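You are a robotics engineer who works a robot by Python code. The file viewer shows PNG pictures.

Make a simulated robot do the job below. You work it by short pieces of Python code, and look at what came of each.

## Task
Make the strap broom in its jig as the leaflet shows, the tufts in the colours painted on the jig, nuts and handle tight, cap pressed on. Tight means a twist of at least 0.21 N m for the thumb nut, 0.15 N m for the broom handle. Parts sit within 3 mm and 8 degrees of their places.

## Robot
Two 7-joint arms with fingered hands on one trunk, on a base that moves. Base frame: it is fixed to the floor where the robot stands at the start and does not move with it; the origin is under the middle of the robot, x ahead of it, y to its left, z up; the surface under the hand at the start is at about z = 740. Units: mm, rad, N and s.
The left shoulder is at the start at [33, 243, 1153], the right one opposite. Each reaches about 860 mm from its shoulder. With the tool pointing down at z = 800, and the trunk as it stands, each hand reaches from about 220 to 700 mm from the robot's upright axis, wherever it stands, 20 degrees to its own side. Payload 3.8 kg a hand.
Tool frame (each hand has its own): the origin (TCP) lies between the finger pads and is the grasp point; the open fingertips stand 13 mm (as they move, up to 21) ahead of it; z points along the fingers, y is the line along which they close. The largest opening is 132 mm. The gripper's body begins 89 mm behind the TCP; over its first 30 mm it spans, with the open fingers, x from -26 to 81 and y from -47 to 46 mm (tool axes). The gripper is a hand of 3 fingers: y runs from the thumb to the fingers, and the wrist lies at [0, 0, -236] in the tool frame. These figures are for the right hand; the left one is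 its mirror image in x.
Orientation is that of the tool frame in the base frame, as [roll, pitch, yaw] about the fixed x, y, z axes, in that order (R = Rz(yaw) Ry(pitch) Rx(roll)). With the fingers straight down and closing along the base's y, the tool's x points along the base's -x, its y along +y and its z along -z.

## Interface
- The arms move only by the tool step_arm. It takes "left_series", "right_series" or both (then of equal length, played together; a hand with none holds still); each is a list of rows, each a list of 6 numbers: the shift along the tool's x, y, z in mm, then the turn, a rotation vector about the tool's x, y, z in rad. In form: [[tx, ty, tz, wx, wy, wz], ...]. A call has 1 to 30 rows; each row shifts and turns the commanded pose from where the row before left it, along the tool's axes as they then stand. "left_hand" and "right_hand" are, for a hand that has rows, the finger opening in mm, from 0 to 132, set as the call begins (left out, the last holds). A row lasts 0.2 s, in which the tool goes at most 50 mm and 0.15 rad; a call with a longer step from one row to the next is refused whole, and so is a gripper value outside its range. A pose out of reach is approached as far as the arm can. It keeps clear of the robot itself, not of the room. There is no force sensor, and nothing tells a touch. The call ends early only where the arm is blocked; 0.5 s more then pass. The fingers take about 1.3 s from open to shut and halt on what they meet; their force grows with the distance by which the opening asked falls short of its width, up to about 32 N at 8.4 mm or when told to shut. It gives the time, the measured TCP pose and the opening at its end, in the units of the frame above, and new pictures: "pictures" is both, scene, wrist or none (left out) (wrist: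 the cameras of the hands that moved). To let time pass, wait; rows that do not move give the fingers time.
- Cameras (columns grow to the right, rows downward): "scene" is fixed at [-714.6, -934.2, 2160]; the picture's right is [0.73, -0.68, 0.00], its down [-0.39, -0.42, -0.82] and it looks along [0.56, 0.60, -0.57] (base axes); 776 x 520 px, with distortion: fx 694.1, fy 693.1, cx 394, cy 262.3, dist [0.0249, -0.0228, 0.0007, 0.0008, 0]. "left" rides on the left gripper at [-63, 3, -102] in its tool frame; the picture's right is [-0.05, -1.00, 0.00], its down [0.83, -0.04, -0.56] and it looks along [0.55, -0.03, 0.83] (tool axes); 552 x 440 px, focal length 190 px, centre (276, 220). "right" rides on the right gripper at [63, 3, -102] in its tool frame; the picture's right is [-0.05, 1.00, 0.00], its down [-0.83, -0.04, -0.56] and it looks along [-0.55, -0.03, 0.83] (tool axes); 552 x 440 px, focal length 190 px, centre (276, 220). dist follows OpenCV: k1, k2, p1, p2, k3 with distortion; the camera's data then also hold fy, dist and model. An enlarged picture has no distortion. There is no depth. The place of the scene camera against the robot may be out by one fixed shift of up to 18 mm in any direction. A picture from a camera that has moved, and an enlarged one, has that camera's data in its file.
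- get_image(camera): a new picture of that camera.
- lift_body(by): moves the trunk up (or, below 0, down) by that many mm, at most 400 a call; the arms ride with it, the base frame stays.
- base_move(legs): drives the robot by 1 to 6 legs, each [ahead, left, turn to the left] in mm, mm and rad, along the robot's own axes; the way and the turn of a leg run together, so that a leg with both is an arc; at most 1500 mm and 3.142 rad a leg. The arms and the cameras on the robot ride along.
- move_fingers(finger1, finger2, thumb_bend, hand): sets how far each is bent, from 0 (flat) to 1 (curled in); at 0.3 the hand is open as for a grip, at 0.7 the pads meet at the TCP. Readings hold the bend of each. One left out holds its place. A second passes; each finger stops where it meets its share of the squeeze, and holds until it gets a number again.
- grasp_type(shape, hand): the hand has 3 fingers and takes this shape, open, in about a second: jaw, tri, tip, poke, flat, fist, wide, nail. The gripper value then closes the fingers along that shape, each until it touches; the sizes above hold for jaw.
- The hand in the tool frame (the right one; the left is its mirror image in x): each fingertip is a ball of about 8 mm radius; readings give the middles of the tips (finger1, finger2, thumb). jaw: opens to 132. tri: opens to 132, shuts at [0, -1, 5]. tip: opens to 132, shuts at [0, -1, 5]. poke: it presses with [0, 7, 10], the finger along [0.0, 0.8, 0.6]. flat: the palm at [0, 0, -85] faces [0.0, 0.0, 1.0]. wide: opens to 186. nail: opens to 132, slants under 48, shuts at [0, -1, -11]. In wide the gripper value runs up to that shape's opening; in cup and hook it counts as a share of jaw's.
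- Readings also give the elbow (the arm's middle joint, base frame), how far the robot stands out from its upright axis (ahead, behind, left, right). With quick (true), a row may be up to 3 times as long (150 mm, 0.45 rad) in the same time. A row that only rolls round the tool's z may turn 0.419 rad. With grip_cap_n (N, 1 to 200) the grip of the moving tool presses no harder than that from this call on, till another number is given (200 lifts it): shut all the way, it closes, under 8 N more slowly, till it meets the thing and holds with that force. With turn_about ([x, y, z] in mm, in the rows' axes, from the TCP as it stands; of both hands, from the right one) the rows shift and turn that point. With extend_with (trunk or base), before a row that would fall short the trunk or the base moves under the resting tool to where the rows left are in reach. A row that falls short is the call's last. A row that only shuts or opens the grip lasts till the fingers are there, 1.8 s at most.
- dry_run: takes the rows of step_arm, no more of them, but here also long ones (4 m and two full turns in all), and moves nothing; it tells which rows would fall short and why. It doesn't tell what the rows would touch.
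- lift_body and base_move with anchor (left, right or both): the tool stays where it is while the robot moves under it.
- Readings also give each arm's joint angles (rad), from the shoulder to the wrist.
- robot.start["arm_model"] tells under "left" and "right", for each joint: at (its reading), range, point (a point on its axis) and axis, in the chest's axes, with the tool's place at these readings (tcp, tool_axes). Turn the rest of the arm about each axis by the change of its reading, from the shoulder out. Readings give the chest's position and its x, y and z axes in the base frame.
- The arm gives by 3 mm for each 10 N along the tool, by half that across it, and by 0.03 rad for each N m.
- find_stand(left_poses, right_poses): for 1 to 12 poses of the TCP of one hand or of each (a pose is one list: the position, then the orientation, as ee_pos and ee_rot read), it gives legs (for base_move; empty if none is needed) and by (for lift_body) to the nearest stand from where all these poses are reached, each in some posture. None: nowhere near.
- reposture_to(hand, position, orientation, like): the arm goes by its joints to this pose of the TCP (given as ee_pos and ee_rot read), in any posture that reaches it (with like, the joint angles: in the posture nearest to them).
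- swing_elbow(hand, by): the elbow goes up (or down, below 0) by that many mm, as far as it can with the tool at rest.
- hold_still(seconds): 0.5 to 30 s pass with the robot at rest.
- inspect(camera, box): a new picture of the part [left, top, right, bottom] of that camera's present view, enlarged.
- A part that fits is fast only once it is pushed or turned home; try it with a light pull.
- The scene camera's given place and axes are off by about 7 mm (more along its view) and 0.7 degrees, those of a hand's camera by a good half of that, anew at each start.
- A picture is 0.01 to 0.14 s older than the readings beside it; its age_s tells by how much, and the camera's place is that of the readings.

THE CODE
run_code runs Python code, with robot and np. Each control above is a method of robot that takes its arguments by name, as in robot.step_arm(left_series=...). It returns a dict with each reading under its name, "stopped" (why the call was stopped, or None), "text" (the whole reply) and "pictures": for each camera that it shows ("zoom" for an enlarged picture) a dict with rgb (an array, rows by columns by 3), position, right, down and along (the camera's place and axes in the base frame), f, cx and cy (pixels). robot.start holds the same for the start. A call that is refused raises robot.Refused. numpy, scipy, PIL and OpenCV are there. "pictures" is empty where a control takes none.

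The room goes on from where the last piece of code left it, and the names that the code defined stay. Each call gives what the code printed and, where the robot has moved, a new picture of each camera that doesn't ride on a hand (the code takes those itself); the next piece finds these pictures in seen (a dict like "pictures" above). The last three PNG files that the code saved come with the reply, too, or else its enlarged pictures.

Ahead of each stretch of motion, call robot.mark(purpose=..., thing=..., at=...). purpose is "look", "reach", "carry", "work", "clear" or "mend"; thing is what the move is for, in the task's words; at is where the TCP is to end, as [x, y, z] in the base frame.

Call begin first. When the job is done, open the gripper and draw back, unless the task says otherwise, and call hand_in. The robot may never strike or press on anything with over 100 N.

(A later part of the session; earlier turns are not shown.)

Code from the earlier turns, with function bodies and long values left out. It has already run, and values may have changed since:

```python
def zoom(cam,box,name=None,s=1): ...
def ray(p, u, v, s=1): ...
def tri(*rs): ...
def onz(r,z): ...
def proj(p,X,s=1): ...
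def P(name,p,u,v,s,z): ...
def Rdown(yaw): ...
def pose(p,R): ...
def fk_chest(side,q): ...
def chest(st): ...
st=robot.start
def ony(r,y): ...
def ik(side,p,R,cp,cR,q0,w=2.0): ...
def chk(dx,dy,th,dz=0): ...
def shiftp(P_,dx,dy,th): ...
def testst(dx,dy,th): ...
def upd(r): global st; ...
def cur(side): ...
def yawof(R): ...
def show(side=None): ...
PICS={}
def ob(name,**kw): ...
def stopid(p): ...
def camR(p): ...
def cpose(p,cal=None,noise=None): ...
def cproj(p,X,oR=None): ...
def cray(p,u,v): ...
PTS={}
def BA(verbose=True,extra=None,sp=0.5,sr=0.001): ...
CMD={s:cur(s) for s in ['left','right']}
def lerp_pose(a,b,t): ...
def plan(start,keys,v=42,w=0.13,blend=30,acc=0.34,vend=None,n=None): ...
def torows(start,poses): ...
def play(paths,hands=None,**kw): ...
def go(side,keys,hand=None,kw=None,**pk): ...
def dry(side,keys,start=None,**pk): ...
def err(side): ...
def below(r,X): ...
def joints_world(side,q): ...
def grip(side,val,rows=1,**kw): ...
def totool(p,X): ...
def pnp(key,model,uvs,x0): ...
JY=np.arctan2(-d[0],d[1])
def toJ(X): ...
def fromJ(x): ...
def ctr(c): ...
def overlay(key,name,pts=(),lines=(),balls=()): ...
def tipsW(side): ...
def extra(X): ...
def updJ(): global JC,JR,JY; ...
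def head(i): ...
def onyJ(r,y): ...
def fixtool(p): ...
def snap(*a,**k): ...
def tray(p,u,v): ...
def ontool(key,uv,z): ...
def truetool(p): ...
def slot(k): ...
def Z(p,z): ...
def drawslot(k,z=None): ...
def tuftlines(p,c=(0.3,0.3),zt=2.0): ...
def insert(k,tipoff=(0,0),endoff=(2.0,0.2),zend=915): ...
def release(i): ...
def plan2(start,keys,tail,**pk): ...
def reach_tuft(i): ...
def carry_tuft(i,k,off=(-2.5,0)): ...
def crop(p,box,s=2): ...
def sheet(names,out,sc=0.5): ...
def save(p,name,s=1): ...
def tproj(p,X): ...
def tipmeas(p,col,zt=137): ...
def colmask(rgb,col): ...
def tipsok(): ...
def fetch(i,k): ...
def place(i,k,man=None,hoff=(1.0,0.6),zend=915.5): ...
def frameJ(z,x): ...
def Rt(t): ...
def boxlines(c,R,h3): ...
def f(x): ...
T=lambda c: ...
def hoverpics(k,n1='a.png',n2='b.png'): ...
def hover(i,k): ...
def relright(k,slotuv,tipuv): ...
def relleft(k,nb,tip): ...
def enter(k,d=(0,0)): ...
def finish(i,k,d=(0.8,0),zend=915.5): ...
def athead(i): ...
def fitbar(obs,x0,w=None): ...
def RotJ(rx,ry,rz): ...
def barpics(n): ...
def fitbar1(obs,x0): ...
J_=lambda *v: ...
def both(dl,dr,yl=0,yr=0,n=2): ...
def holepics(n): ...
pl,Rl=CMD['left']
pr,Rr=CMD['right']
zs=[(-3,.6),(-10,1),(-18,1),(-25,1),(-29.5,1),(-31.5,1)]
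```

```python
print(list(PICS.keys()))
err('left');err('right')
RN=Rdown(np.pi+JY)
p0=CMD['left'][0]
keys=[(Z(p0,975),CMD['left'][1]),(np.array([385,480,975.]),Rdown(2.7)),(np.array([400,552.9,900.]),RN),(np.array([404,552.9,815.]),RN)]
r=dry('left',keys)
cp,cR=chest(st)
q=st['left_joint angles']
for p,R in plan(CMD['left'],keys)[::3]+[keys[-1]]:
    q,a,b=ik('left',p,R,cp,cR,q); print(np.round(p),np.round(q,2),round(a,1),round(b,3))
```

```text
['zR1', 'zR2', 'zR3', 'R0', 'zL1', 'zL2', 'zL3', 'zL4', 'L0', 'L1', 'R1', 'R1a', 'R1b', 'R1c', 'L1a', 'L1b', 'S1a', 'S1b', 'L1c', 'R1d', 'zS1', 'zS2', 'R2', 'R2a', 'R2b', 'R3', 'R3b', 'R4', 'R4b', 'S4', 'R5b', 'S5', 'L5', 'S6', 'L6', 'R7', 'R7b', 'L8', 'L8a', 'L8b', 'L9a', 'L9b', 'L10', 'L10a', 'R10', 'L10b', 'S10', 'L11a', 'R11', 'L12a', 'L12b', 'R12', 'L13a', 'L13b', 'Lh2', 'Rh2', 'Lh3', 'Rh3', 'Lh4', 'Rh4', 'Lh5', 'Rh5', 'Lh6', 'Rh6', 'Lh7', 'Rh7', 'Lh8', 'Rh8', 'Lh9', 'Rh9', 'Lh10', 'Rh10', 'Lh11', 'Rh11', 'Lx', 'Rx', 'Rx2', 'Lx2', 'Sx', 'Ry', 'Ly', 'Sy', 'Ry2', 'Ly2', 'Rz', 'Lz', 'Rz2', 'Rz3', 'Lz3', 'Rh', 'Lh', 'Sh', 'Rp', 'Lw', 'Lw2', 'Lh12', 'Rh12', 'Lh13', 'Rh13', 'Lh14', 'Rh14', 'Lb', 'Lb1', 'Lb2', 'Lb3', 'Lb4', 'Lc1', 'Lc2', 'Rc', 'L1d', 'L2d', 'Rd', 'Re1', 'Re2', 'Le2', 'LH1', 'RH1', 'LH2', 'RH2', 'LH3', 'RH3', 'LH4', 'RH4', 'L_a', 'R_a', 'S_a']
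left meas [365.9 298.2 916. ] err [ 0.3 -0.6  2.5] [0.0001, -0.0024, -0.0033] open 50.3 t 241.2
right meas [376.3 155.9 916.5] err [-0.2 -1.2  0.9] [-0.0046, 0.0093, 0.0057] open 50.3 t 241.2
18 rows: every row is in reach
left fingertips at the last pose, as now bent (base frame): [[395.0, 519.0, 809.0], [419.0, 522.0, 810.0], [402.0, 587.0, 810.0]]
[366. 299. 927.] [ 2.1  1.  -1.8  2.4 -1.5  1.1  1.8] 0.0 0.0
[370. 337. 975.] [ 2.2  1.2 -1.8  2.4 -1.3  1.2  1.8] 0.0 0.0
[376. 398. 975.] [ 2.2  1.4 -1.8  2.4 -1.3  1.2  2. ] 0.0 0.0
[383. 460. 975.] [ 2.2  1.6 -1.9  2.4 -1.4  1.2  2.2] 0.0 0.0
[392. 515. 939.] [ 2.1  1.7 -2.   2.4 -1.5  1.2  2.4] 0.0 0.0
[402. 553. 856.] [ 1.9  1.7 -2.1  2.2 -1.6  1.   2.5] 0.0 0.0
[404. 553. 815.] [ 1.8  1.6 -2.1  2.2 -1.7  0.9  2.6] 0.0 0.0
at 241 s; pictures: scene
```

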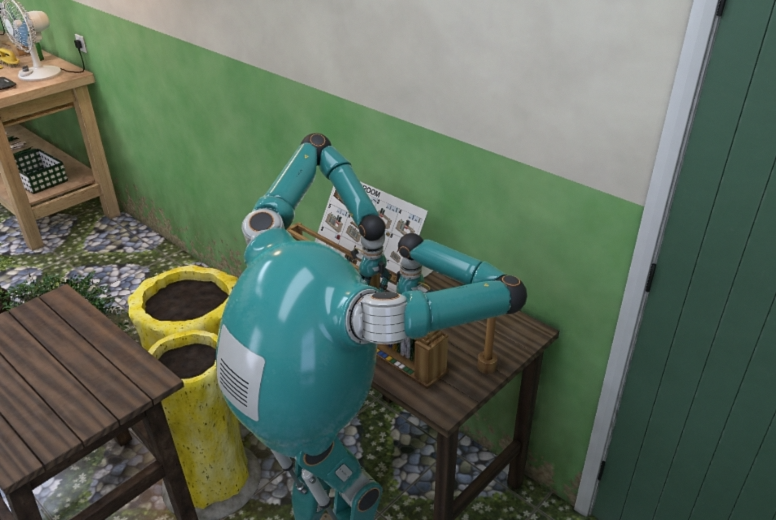

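```python
robot.mark(purpose='clear',thing='top bar',at=[366,298,975])
p0,R0_=CMD['left']
play({'left':[(p0+[0,0,1],R0_),(p0+[0,0,2.5],R0_)]},{'left':68})
robot.mark(purpose='reach',thing='thumb nut',at=[405.7,552.9,756])
keys=[(Z(p0,975),R0_),(np.array([385,480,975.]),Rdown(2.7)),(np.array([400,552.9,900.]),RN),(np.array([404,552.9,815.]),RN)]
go('left',keys,vend=8)
err('left');err('right');show('left')
snap('left',None,'l.png',s=2,key='N1')
uv=cproj(PICS['N1'],PTS['nut2'])/2; print(uv)
snap('left',[uv[0]-46,uv[1]-37,uv[0]+46,uv[1]+37],'z.png',s=2,key='N1z')
snap('right',[230,330,330,410],'r.png',s=2,key='RN1z')
```

```text
left meas [403.7 551.8 815.1] err [-0.3 -1.1  0.1] [0.0034, 0.0023, -0.0001] open 67.9 t 246.1
right meas [377.  156.6 915.5] err [ 0.5 -0.5 -0.1] [0.0008, 0.0037, 0.0027] open 50.6 t 246.1
left [403.7 551.8 815.1] yaw -3.0696 z-axis [-0.0023, 0.0034, -1.0] open 67.9 tips [[-11.8, 42.5, 4.9], [12.0, 42.3, 6.1], [0.4, -43.1, 4.3]] q [1.85, 1.59, -2.15, 2.22, -1.74, 0.89, 2.62] t 246.1
[280.1 183.2]
at 246 s; pictures: scene, l.png, z.png, r.png
```

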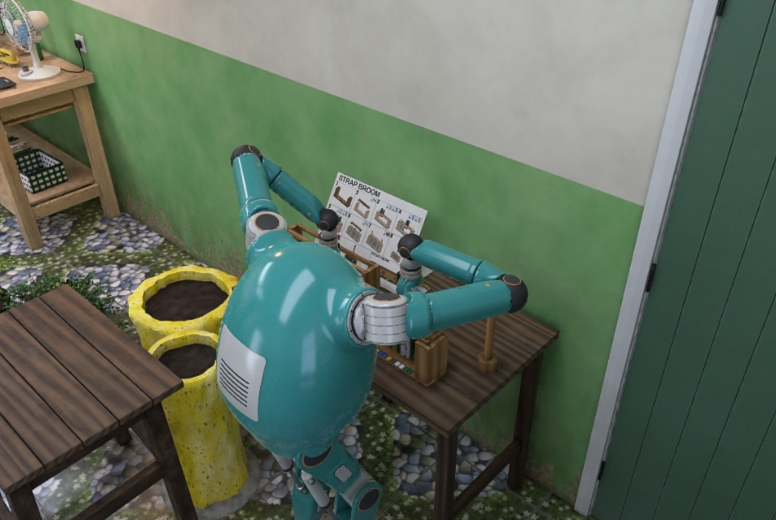

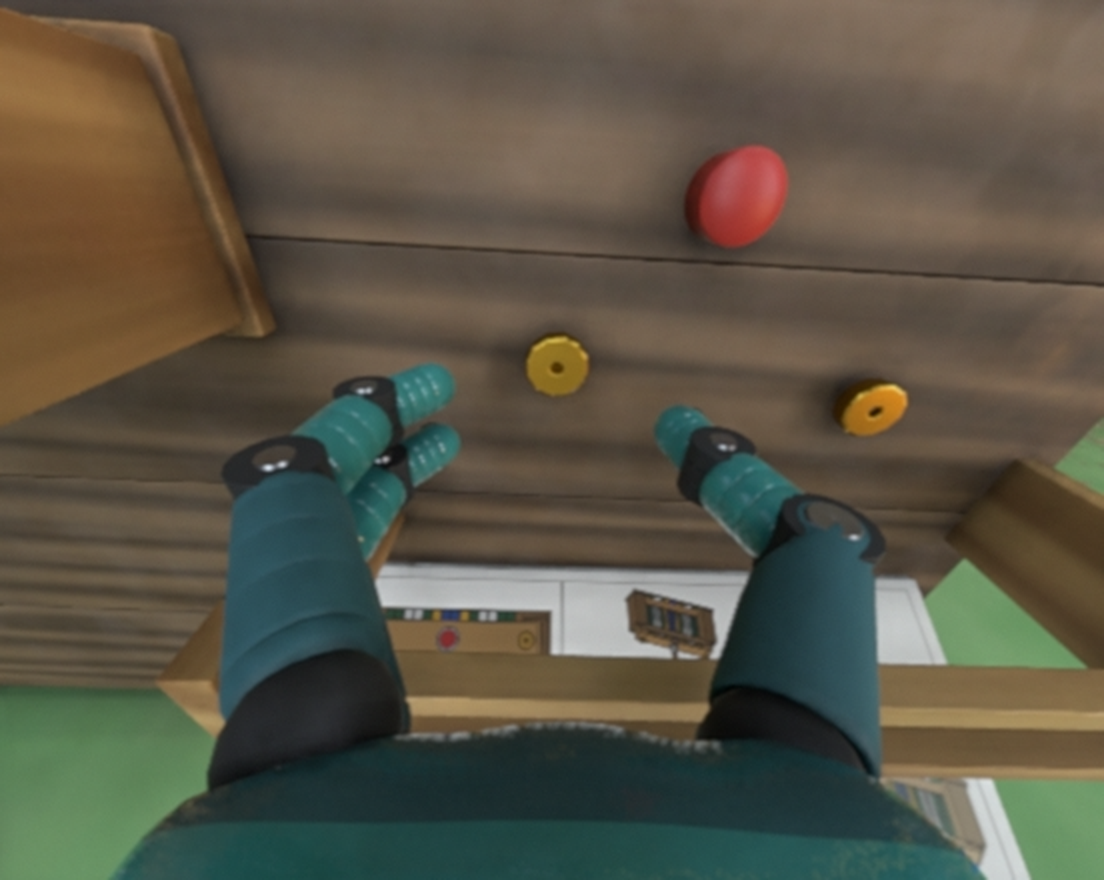

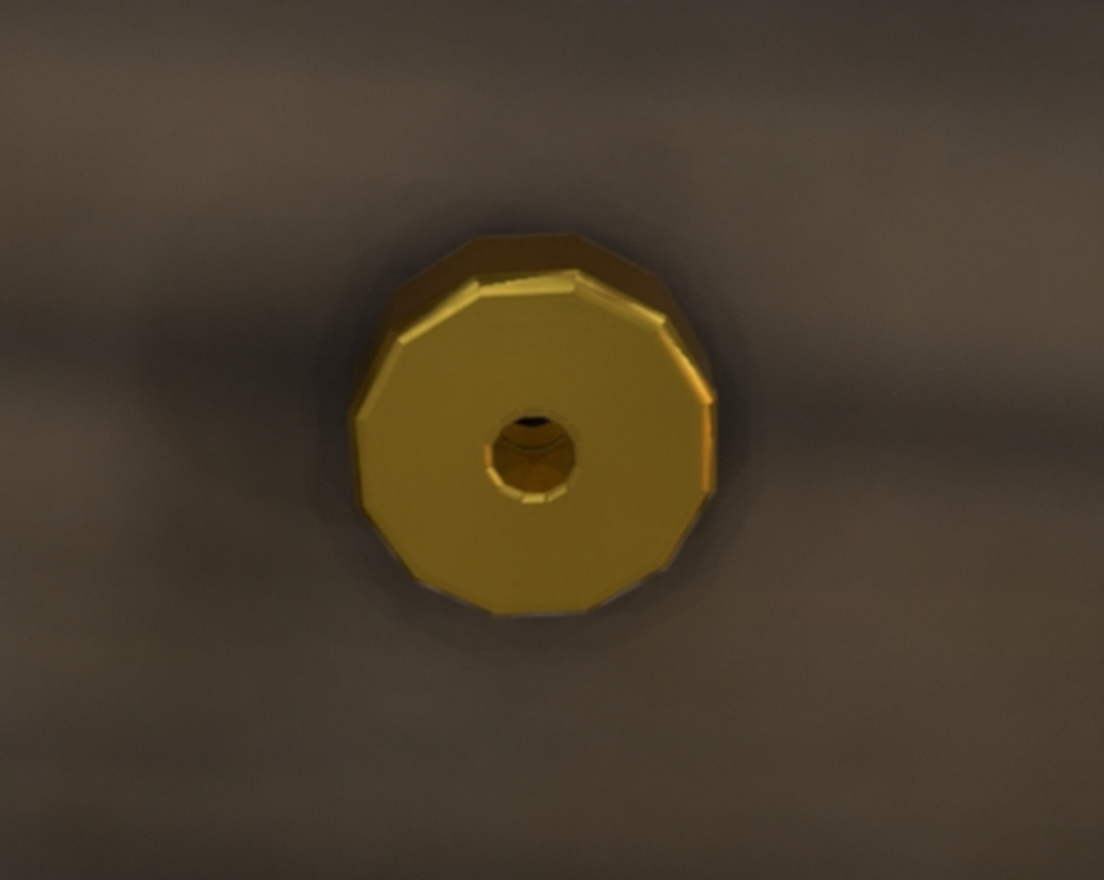

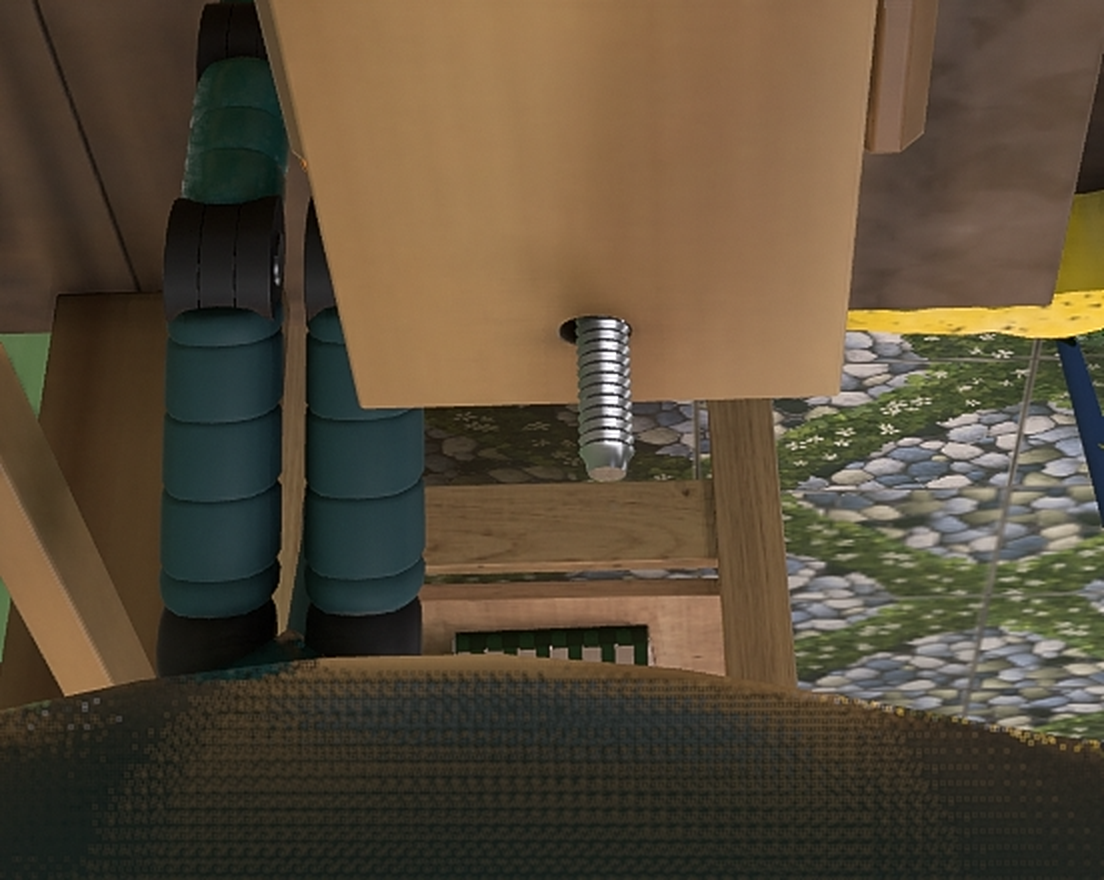

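```python
for z in (751,752,753.3,755):
    c=onz(cray('N1z',533,455),z); a=onz(cray('N1z',352,462),z-1); b=onz(cray('N1z',716,447),z-1)
    print(z,np.round(c,1),'AF',round(np.linalg.norm(a-b),1))
# near face: bottom edge vs top edge
bt=onz(cray('N1z',526,235),741); print('bottom near',bt)
o,d=cray('N1z',526,273); t=(bt[0]-o[0])/d[0]; print('top near',o+d*t)
c=onz(cray('N1z',533,455),753.3)
for uv in [(476,277),(579,268),(667,315),(716,397),(715,490),(668,566),(588,611),(495,614),(413,578),(359,506),(350,415),(394,335)]:
    X=onz(cray('N1z',*uv),752.5)-c; print(round(np.hypot(X[0],X[1]),1),round(np.degrees(np.arctan2(X[1],X[0]))%30,1),end=' | ')
print()
snap('left',[330,62,410,132],'c.png',s=2,key='C1z')
snap('left',[396,172,476,236],'z.png',s=2,key='N1b')
o,d=cray('RN1z',607,474); print('stud top from right cam',onyJ((o,d),140.5), 'hole',onyJ(cray('RN1z',596,330),140.5))
```

```text
751 [408.2 551.8 751. ] AF 29.7
752 [407.8 551.7 752. ] AF 29.5
753.3 [407.2 551.6 753.3] AF 29.3
755 [406.5 551.5 755. ] AF 29.0
bottom near [393.5 549.4 741. ]
top near [393.5 549.3 750.5]
14.9 24.6 | 15.3 24.3 | 15.3 24.6 | 15.2 24.7 | 15.2 24.4 | 15.1 25.2 | 15.0 25.5 | 14.9 25.2 | 15.0 25.8 | 14.9 25.8 | 14.9 25.3 | 14.5 25.7 | 
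stud top from right cam [  2.1 140.5 929.4] hole [  2.8 140.5 916.3]
at 246 s; pictures: c.png, z.png
```

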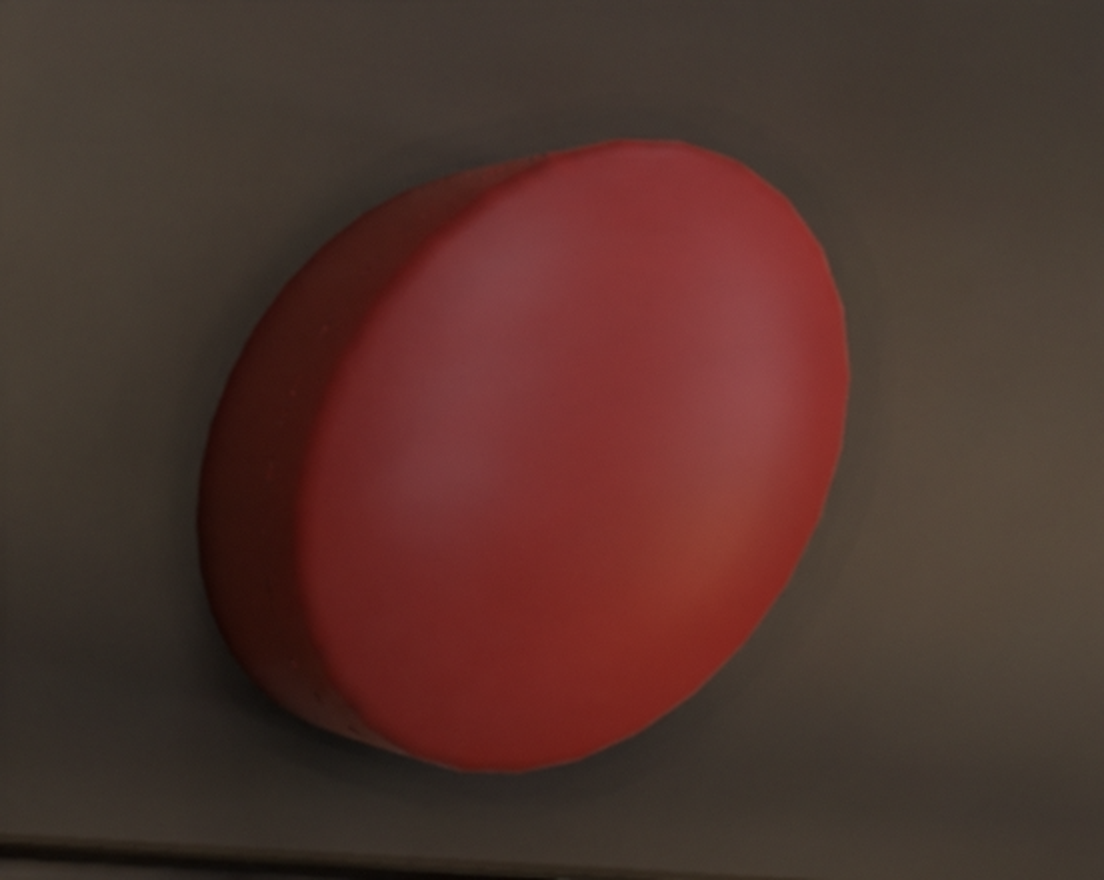

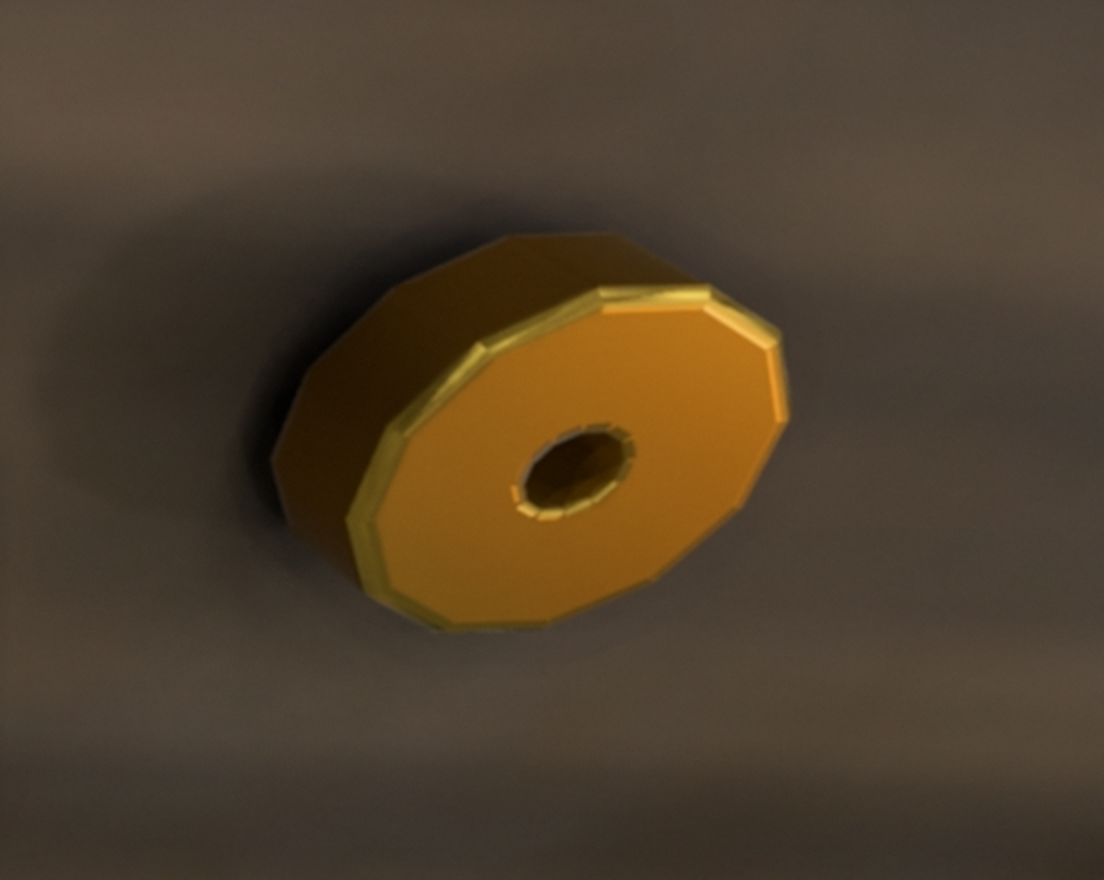

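```python
for b_,t_ in [((507,236),(599,288)),((613,235),(710,286)),((393,289),(482,342)),((310,371),(389,427)),((271,460),(346,520))]:
    B=onz(cray('N1b',*b_),741);o,d=cray('N1b',*t_);t=((B-o)[:2]@d[:2])/(d[:2]@d[:2]);print(np.round(B,1),np.round(o+d*t,1))
print('nut1',onz(cray('N1b',574,471),753))
P=PICS['N1z'];print('tp',P['tp'])
nt=ontool('N1z',(533,455),P['tp'][2]-753);print('nut in tool',nt)
nutW=CMD['left'][0]+CMD['left'][1]@nt; print('nut by cmd',nutW,'by cam',onz(cray('N1z',533,455),753))
RN2=Rdown(np.pi+JY+0.08)
tgt=np.r_[(nutW[:2]+onz(cray('N1z',533,455),753)[:2])/2,756.5]-RN2@np.array([0,1.2,0])
print(tgt)
robot.mark(purpose='reach',thing='thumb nut',at=[float(x) for x in tgt])
go('left',[(Z(tgt,785),RN2),(tgt,RN2)],hand=42,v=20,acc=.5,vend=3,blend=15)
err('left');show('left')
snap('left',[200,150,350,270],'z.png',s=2,key='N2z')
```

```text
[397.7 711.9 741. ] [397.5 711.9 750.4]
[396.6 719.7 741. ] [396.4 719.8 750.4]
[402.9 705.8 741. ] [402.6 705.9 750.6]
[410.2 703.2 741. ] [410.1 703.3 750.3]
[418.  704.4 741. ] [418.1 704.4 750.4]
nut1 [410.7 716.4 753. ]
tp [403.6 551.1 815.7]
nut in tool [ 3.8 -0.1 62.7]
nut by cmd [407.8 553.3 752.3] by cam [407.3 551.7 753. ]
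[407.4 553.7 756.5]
left meas [409.  552.4 756.1] err [ 1.6 -1.3 -0.4] [0.0013, 0.0022, -0.0021] open 40.7 t 247.4
left [409.  552.4 756.1] yaw -2.9916 z-axis [-0.0022, 0.0013, -1.0] open 40.7 tips [[-11.9, 28.5, 5.1], [11.9, 28.9, 5.6], [-0.3, -30.4, 5.2]] q [1.7, 1.46, -2.14, 2.1, -1.84, 0.77, 2.77] t 247.4
at 247 s; pictures: scene, z.png
```

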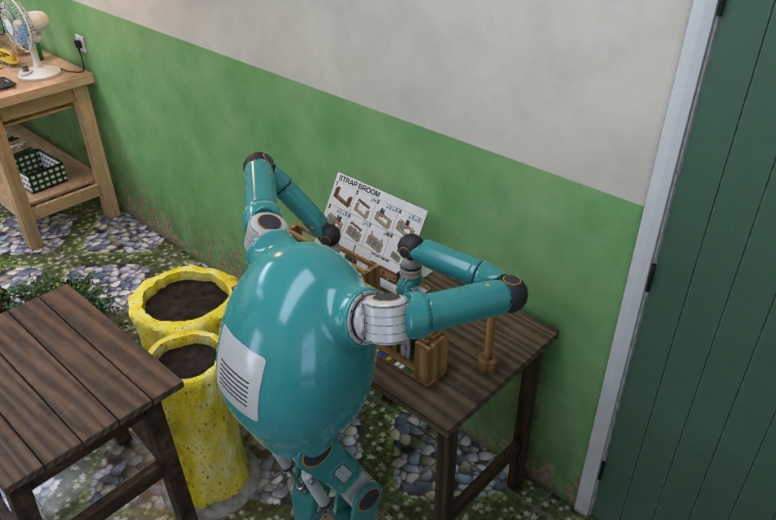

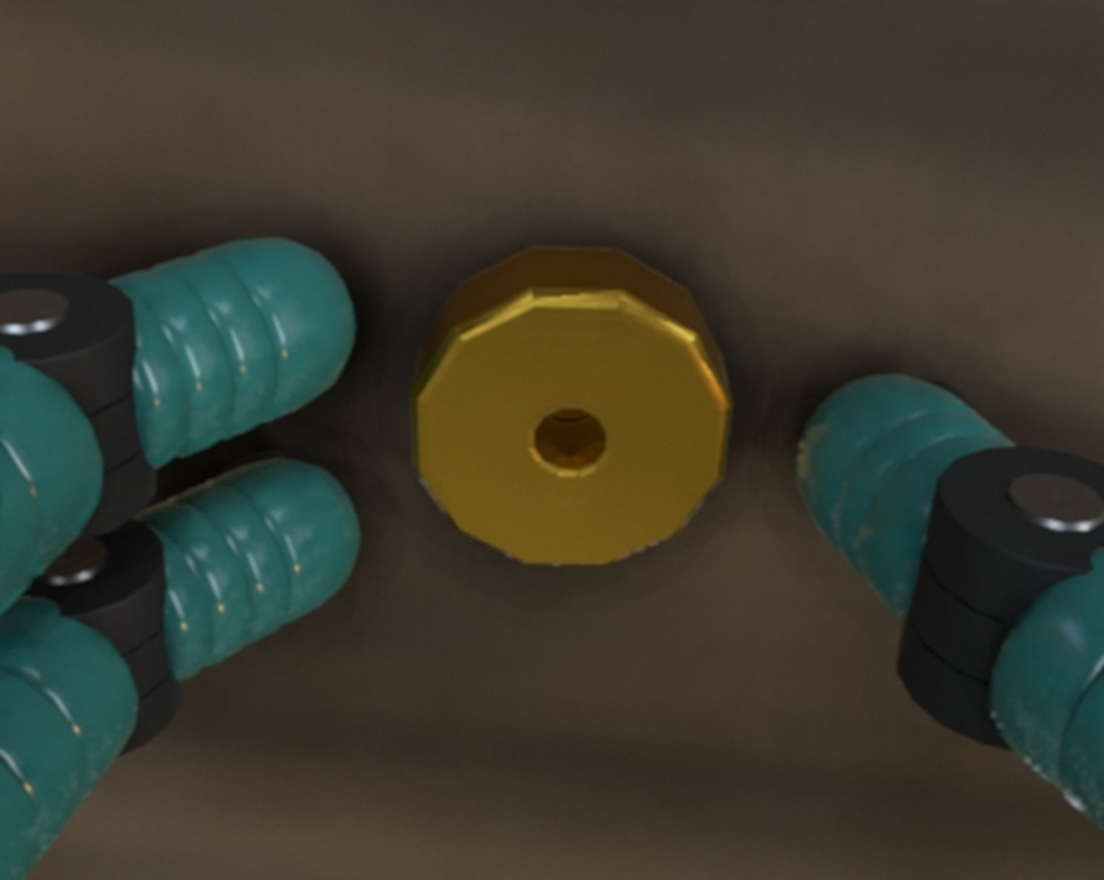

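```python
P=PICS['N2z'];print('tp',P['tp'])
X,res=tri(cray('N1z',533,455),cray('N2z',569,441));print('tri',X,res)
for z in (2,3,4,5,6):
    a=ontool('N2z',(412,440),z+1);b=ontool('N2z',(731,440),z+1);print(z,np.round(ontool('N2z',(569,441),z),1),round(np.linalg.norm(a-b),2))
overlay('N2z','z.png',balls=[(P['tp']+P['tR']@np.array(t),8) for t in st['left_fingertips']])
```

```text
tp [410.  554.  757.8]
tri [404.  551.2 760.8] [0.1 0.1]
2 [-3.3  1.6  2. ] 29.18
3 [-2.8  1.5  3. ] 29.45
4 [-2.2  1.5  4. ] 29.72
5 [-1.6  1.5  5. ] 29.98
6 [-1.   1.4  6. ] 30.25
at 247 s; pictures: z.png
```

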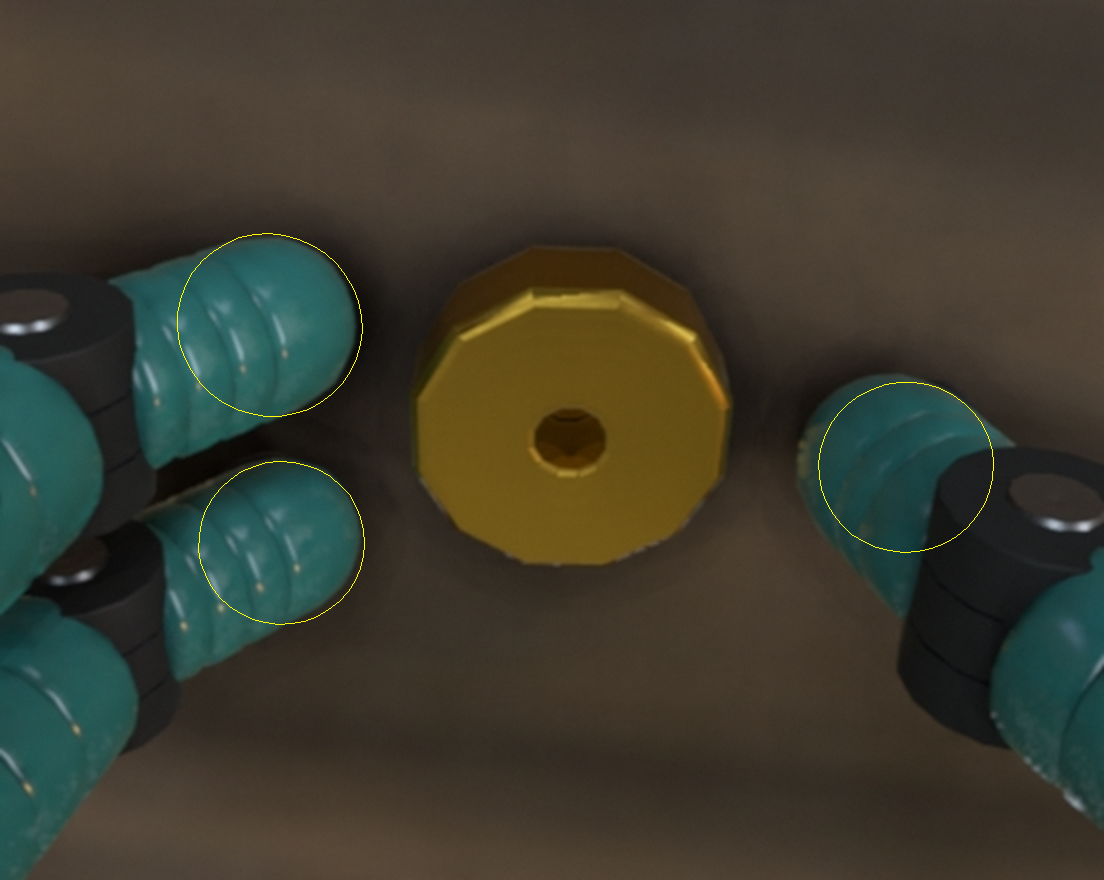

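```python
p,R=CMD['left'];t=p+R@np.array([-2.5,0.3,1.5])
play({'left':[(p+(t-p)*.6,R),(t,R)]})
err('left')
grip('left',20,grip_cap_n=16)
err('left');show('left')
snap('left',[200,150,350,270],'z.png',s=2,key='N3z')
```

```text
left meas [406.3 551.8 753.9] err [ 1.3 -1.2 -1.1] [0.0013, 0.0022, -0.0021] open 41.2 t 248.1
left meas [406.5 551.6 753.8] err [ 1.5 -1.4 -1.2] [0.0013, 0.0022, -0.0021] open 27.2 t 249.2
left [406.5 551.6 753.8] yaw -2.9916 z-axis [-0.0022, 0.0013, -1.0] open 27.2 tips [[-13.0, 20.1, 4.7], [12.3, 18.8, 4.2], [0.6, -17.3, 1.9]] q [1.69, 1.46, -2.14, 2.11, -1.85, 0.76, 2.78] t 249.2
at 249 s; pictures: scene, z.png
```

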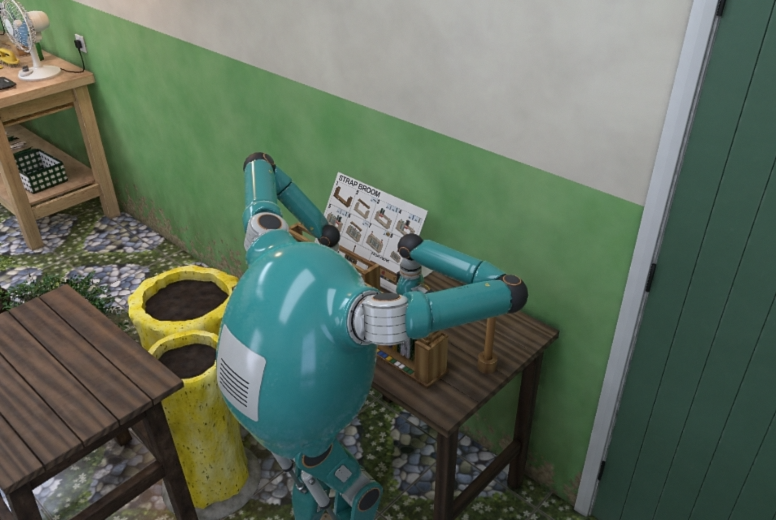

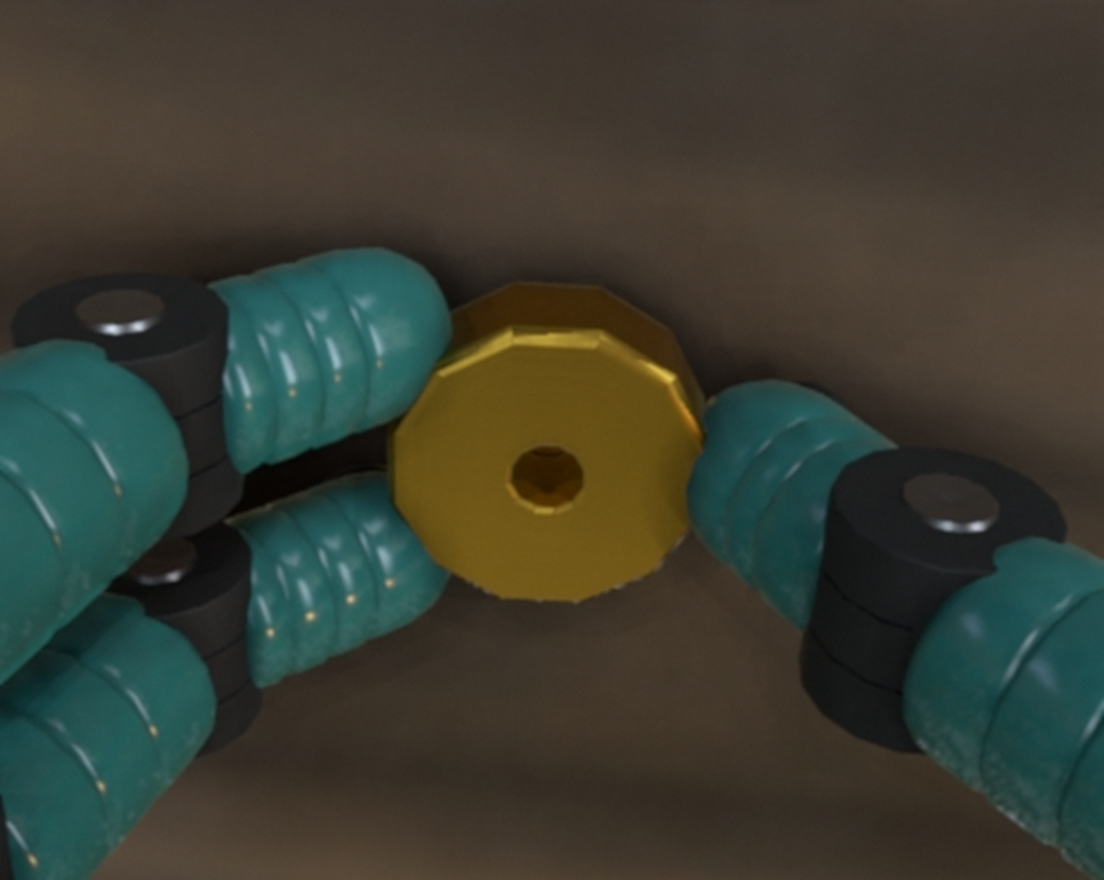

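```python
robot.mark(purpose='carry',thing='thumb nut',at=[362,369.5,945])
p,R=CMD['left']
go('left',[(p+[-2,0,45],R)],v=14,acc=.4,vend=8)
err('left');show('left')
snap('left',[200,150,350,270],'z.png',s=2,key='N4z')
```

```text
left meas [404.6 553.4 799.1] err [ 1.6  0.4 -0.9] [0.0013, 0.0022, -0.0021] open 25.4 t 250.6
left [404.6 553.4 799.1] yaw -2.9916 z-axis [-0.0022, 0.0013, -1.0] open 25.4 tips [[-11.8, 19.1, 4.2], [12.3, 18.8, 4.2], [-0.8, -18.4, 2.7]] q [1.77, 1.57, -2.11, 2.19, -1.77, 0.87, 2.71] t 250.6
at 251 s; pictures: scene, z.png
```

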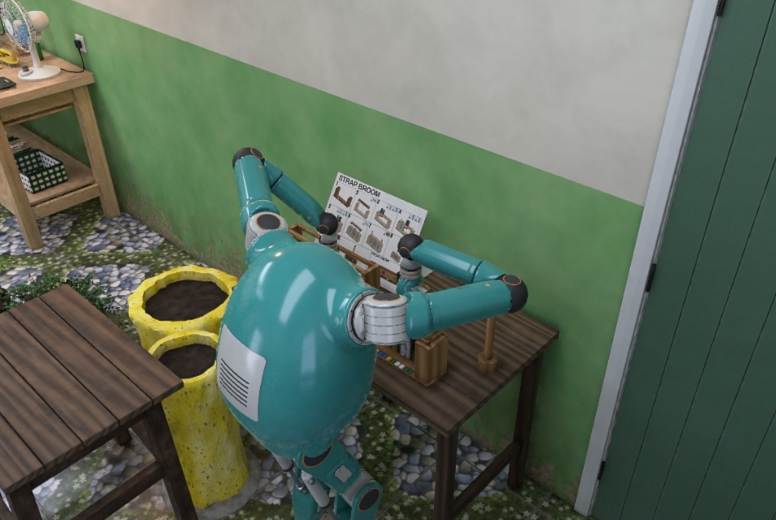

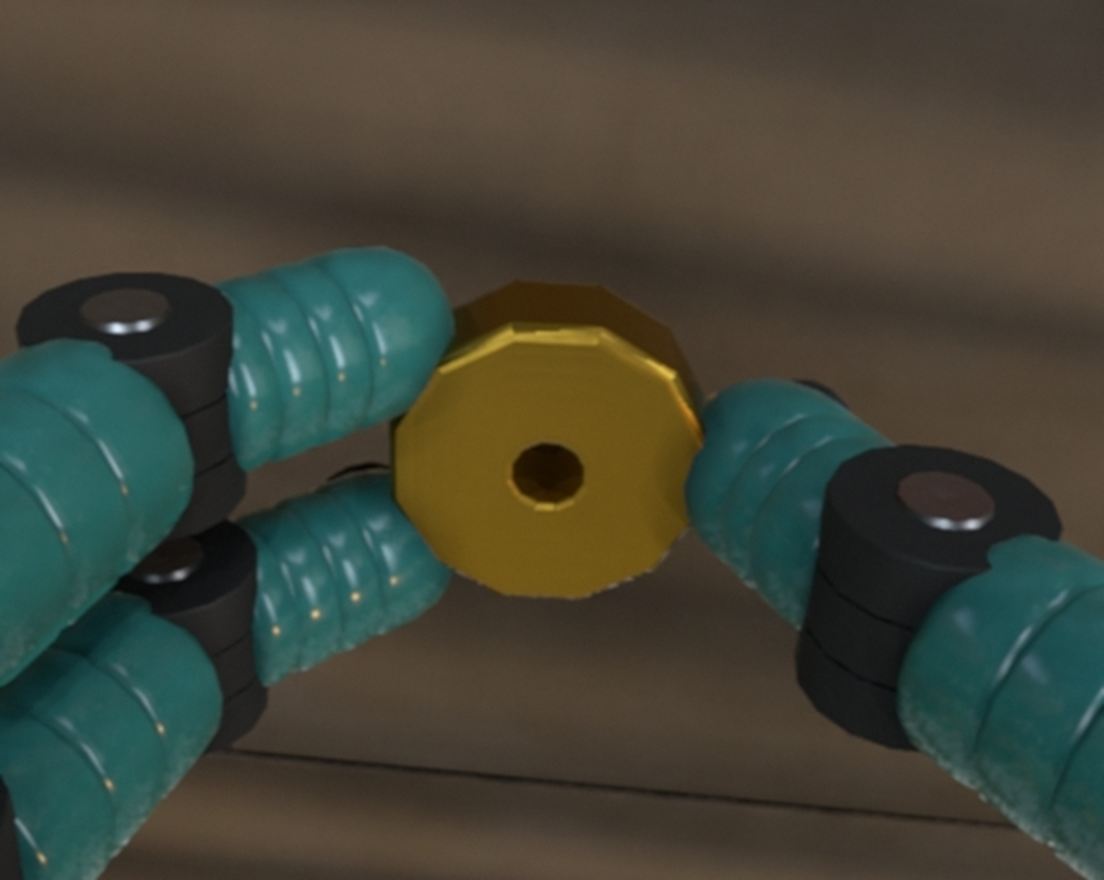

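```python
for z in (0,1,2):
    print(z,np.round(ontool('N4z',(548,475),z),1),np.linalg.norm(ontool('N4z',(390,455),z+1)-ontool('N4z',(704,480),z+1)))
NT=ontool('N4z',(548,475),0.7)
SL=np.array([362.1,369.8,929.6])
RS=Rdown(3.0)
tg=Z(SL-RS@NT,950)
p,R=CMD['left']
keys=[(np.array([395,535,930.]),RN),(np.array([375,450,975.]),Rdown(3.1)),(Z(tg,972),RS),(tg,RS)]
dry('left',keys)
robot.mark(purpose='carry',thing='thumb nut',at=[float(x) for x in tg])
go('left',keys,v=36,blend=[50,40,12,12],vend=3)
err('left');show('left')
snap('left',[200,150,350,270],'z.png',s=2,key='N5z')
snap('right',[230,330,330,410],'r.png',s=2,key='RN5z')
```

```text
0 [-0.9  3.3  0. ] 28.676291920581804
1 [-0.2  3.3  1. ] 28.94215218569591
2 [0.4 3.3 2. ] 29.208012450810017
10 rows: every row is in reach
left fingertips at the last pose, as now bent (base frame): [[350.0, 356.0, 945.0], [373.0, 353.0, 945.0], [367.0, 391.0, 946.0]]
left meas [363.9 374.  948.8] err [ 0.9  1.  -1.2] [-0.0016, 0.0002, 0.0016] open 25.3 t 253.3
left [363.9 374.  948.8] yaw 3.0016 z-axis [-0.0002, -0.0016, -1.0] open 25.3 tips [[-11.8, 19.1, 4.2], [12.3, 18.8, 4.2], [-0.8, -18.4, 2.7]] q [2.1, 1.27, -1.8, 2.48, -1.44, 1.16, 2.98] t 253.3
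at 253 s; pictures: scene, z.png, r.png
```

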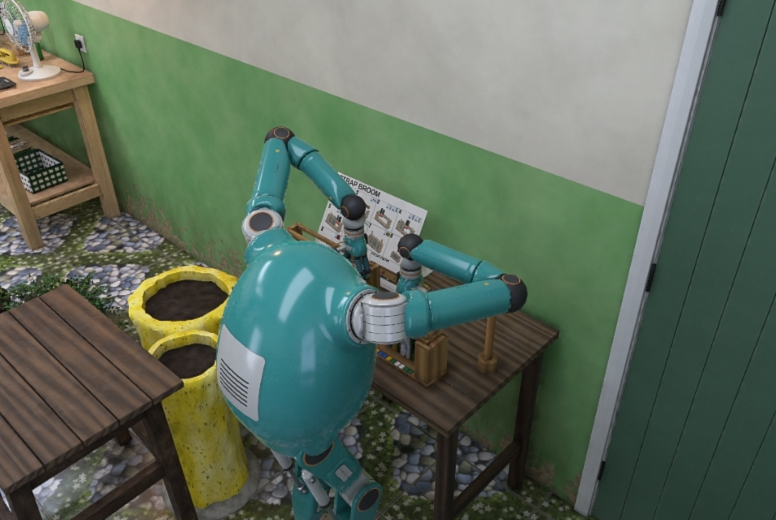

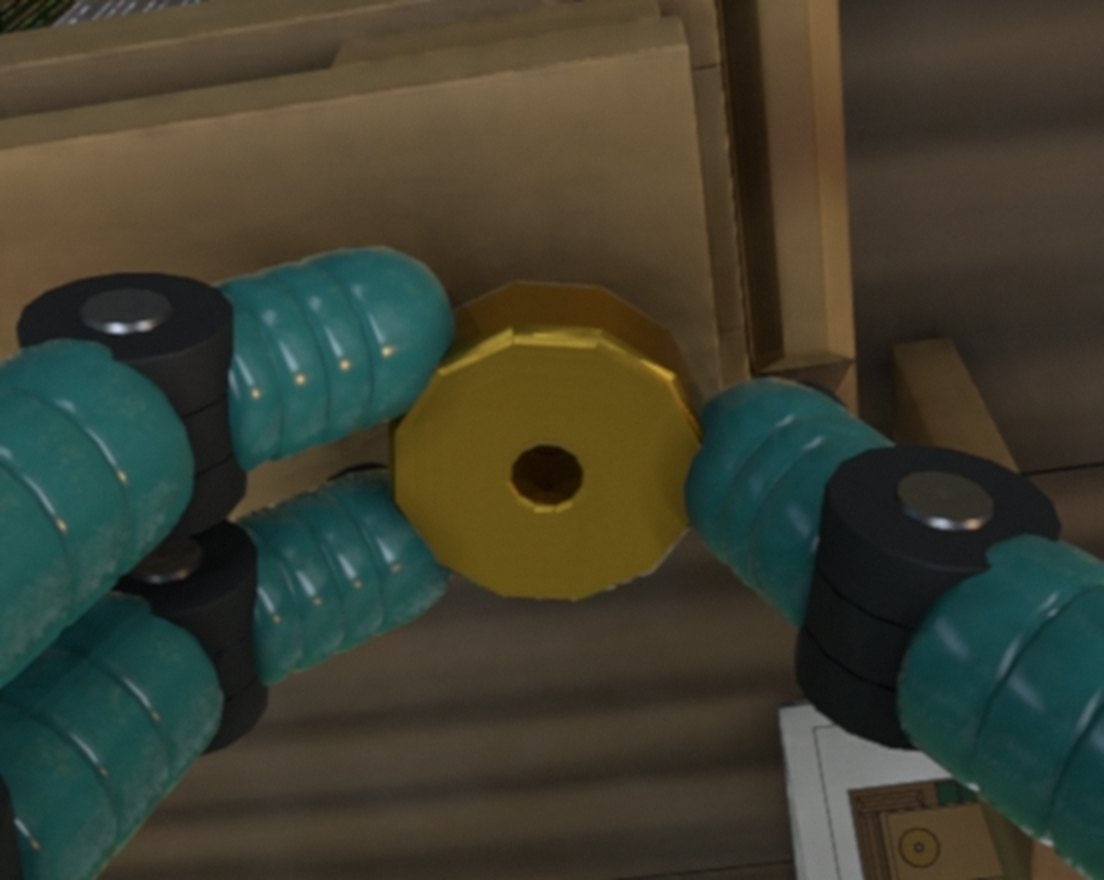

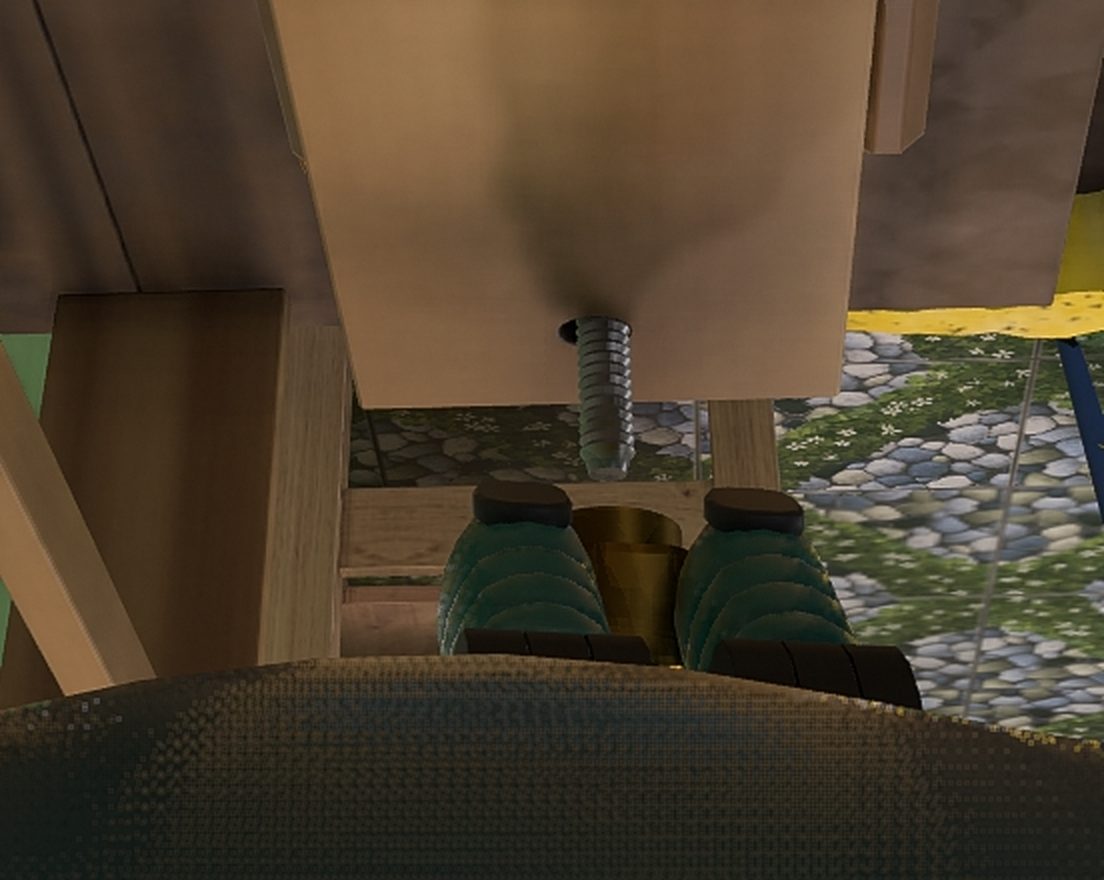

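```python
snap('left',[180,110,380,270],'z.png',s=2,key='N5w')
P=PICS['N5w']
qL=[PTS['qLN'],PTS['qLF']]
lines=[qL,[PTS['qLN'],PTS['qRN']],[PTS['LrimNo'],PTS['LrimFo']],[PTS['LrimNo'],PTS['RrimNo']]]
overlay('N5w','z.png',pts=[SL,Z(SL,916)],lines=[np.linspace(a,b,8) for a,b in lines])
for k in ('N5z','N5w'):
    P=PICS[k];print(k,P['tp'],'nut',P['tp']+P['tR']@NT,'J',toJ(P['tp']+P['tR']@NT))
print('stud J',toJ(SL))
print('L_a: stud',toJ(onz(cray('L_a',566,176),929.6)),'end',toJ(onz(cray('L_a',430,57),915.5)),toJ(onz(cray('L_a',703,63),915.5)))
print('N5z: end',toJ(onz(cray('N5z',686,45),915.5)),toJ(onz(cray('N5z',719,385),915.5)))
```

```text
N5z [364.3 373.  949.6] nut [363.4 369.7 948.9] J [  1.4 140.8 948.9]
N5w [364.3 373.  949.6] nut [363.4 369.7 948.9] J [  1.4 140.8 948.9]
stud J [  0.2 141.  929.6]
L_a: stud [ -0.6 140.4 929.6] end [-28.5 160.3 915.5] [ 27.1 159.9 915.5]
N5z: end [-25.5 158.7 915.5] [ 13.1 158.3 915.5]
at 253 s; pictures: z.png
```

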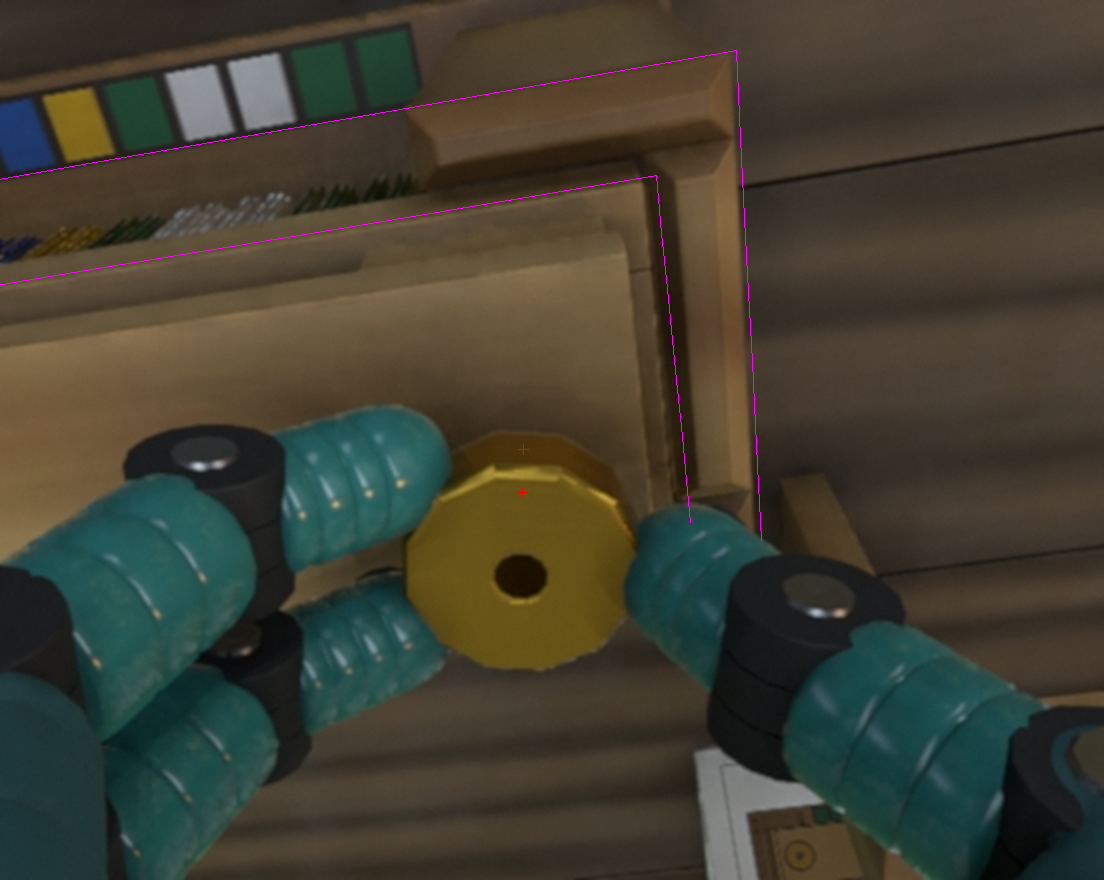

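```python
robot.mark(purpose='carry',thing='thumb nut',at=[362.8,371.4,941])
p,R=CMD['left'];t=p+J_(-0.3,-1.6,0)
play({'left':[(t+[0,0,-1],R),(t+[0,0,-3.5],R),(t+[0,0,-6],R),(t+[0,0,-8.5],R)]})
err('left');show('left')
snap('left',[200,150,350,270],'z.png',s=2,key='N6z')
snap('right',[230,330,330,410],'r.png',s=2,key='RN6z')
print(PICS['N6z']['tp'])
```

```text
left meas [364.2 372.4 941.2] err [ 1.4  1.  -0.3] [-0.0016, 0.0002, 0.0016] open 25.3 t 254.4
left [364.2 372.4 941.2] yaw 3.0016 z-axis [-0.0002, -0.0016, -1.0] open 25.3 tips [[-11.8, 19.1, 4.2], [12.3, 18.8, 4.2], [-0.8, -18.4, 2.7]] q [2.08, 1.25, -1.81, 2.48, -1.48, 1.14, 3.0] t 254.4
[365.2 371.8 939.9]
at 254 s; pictures: scene, z.png, r.png
```

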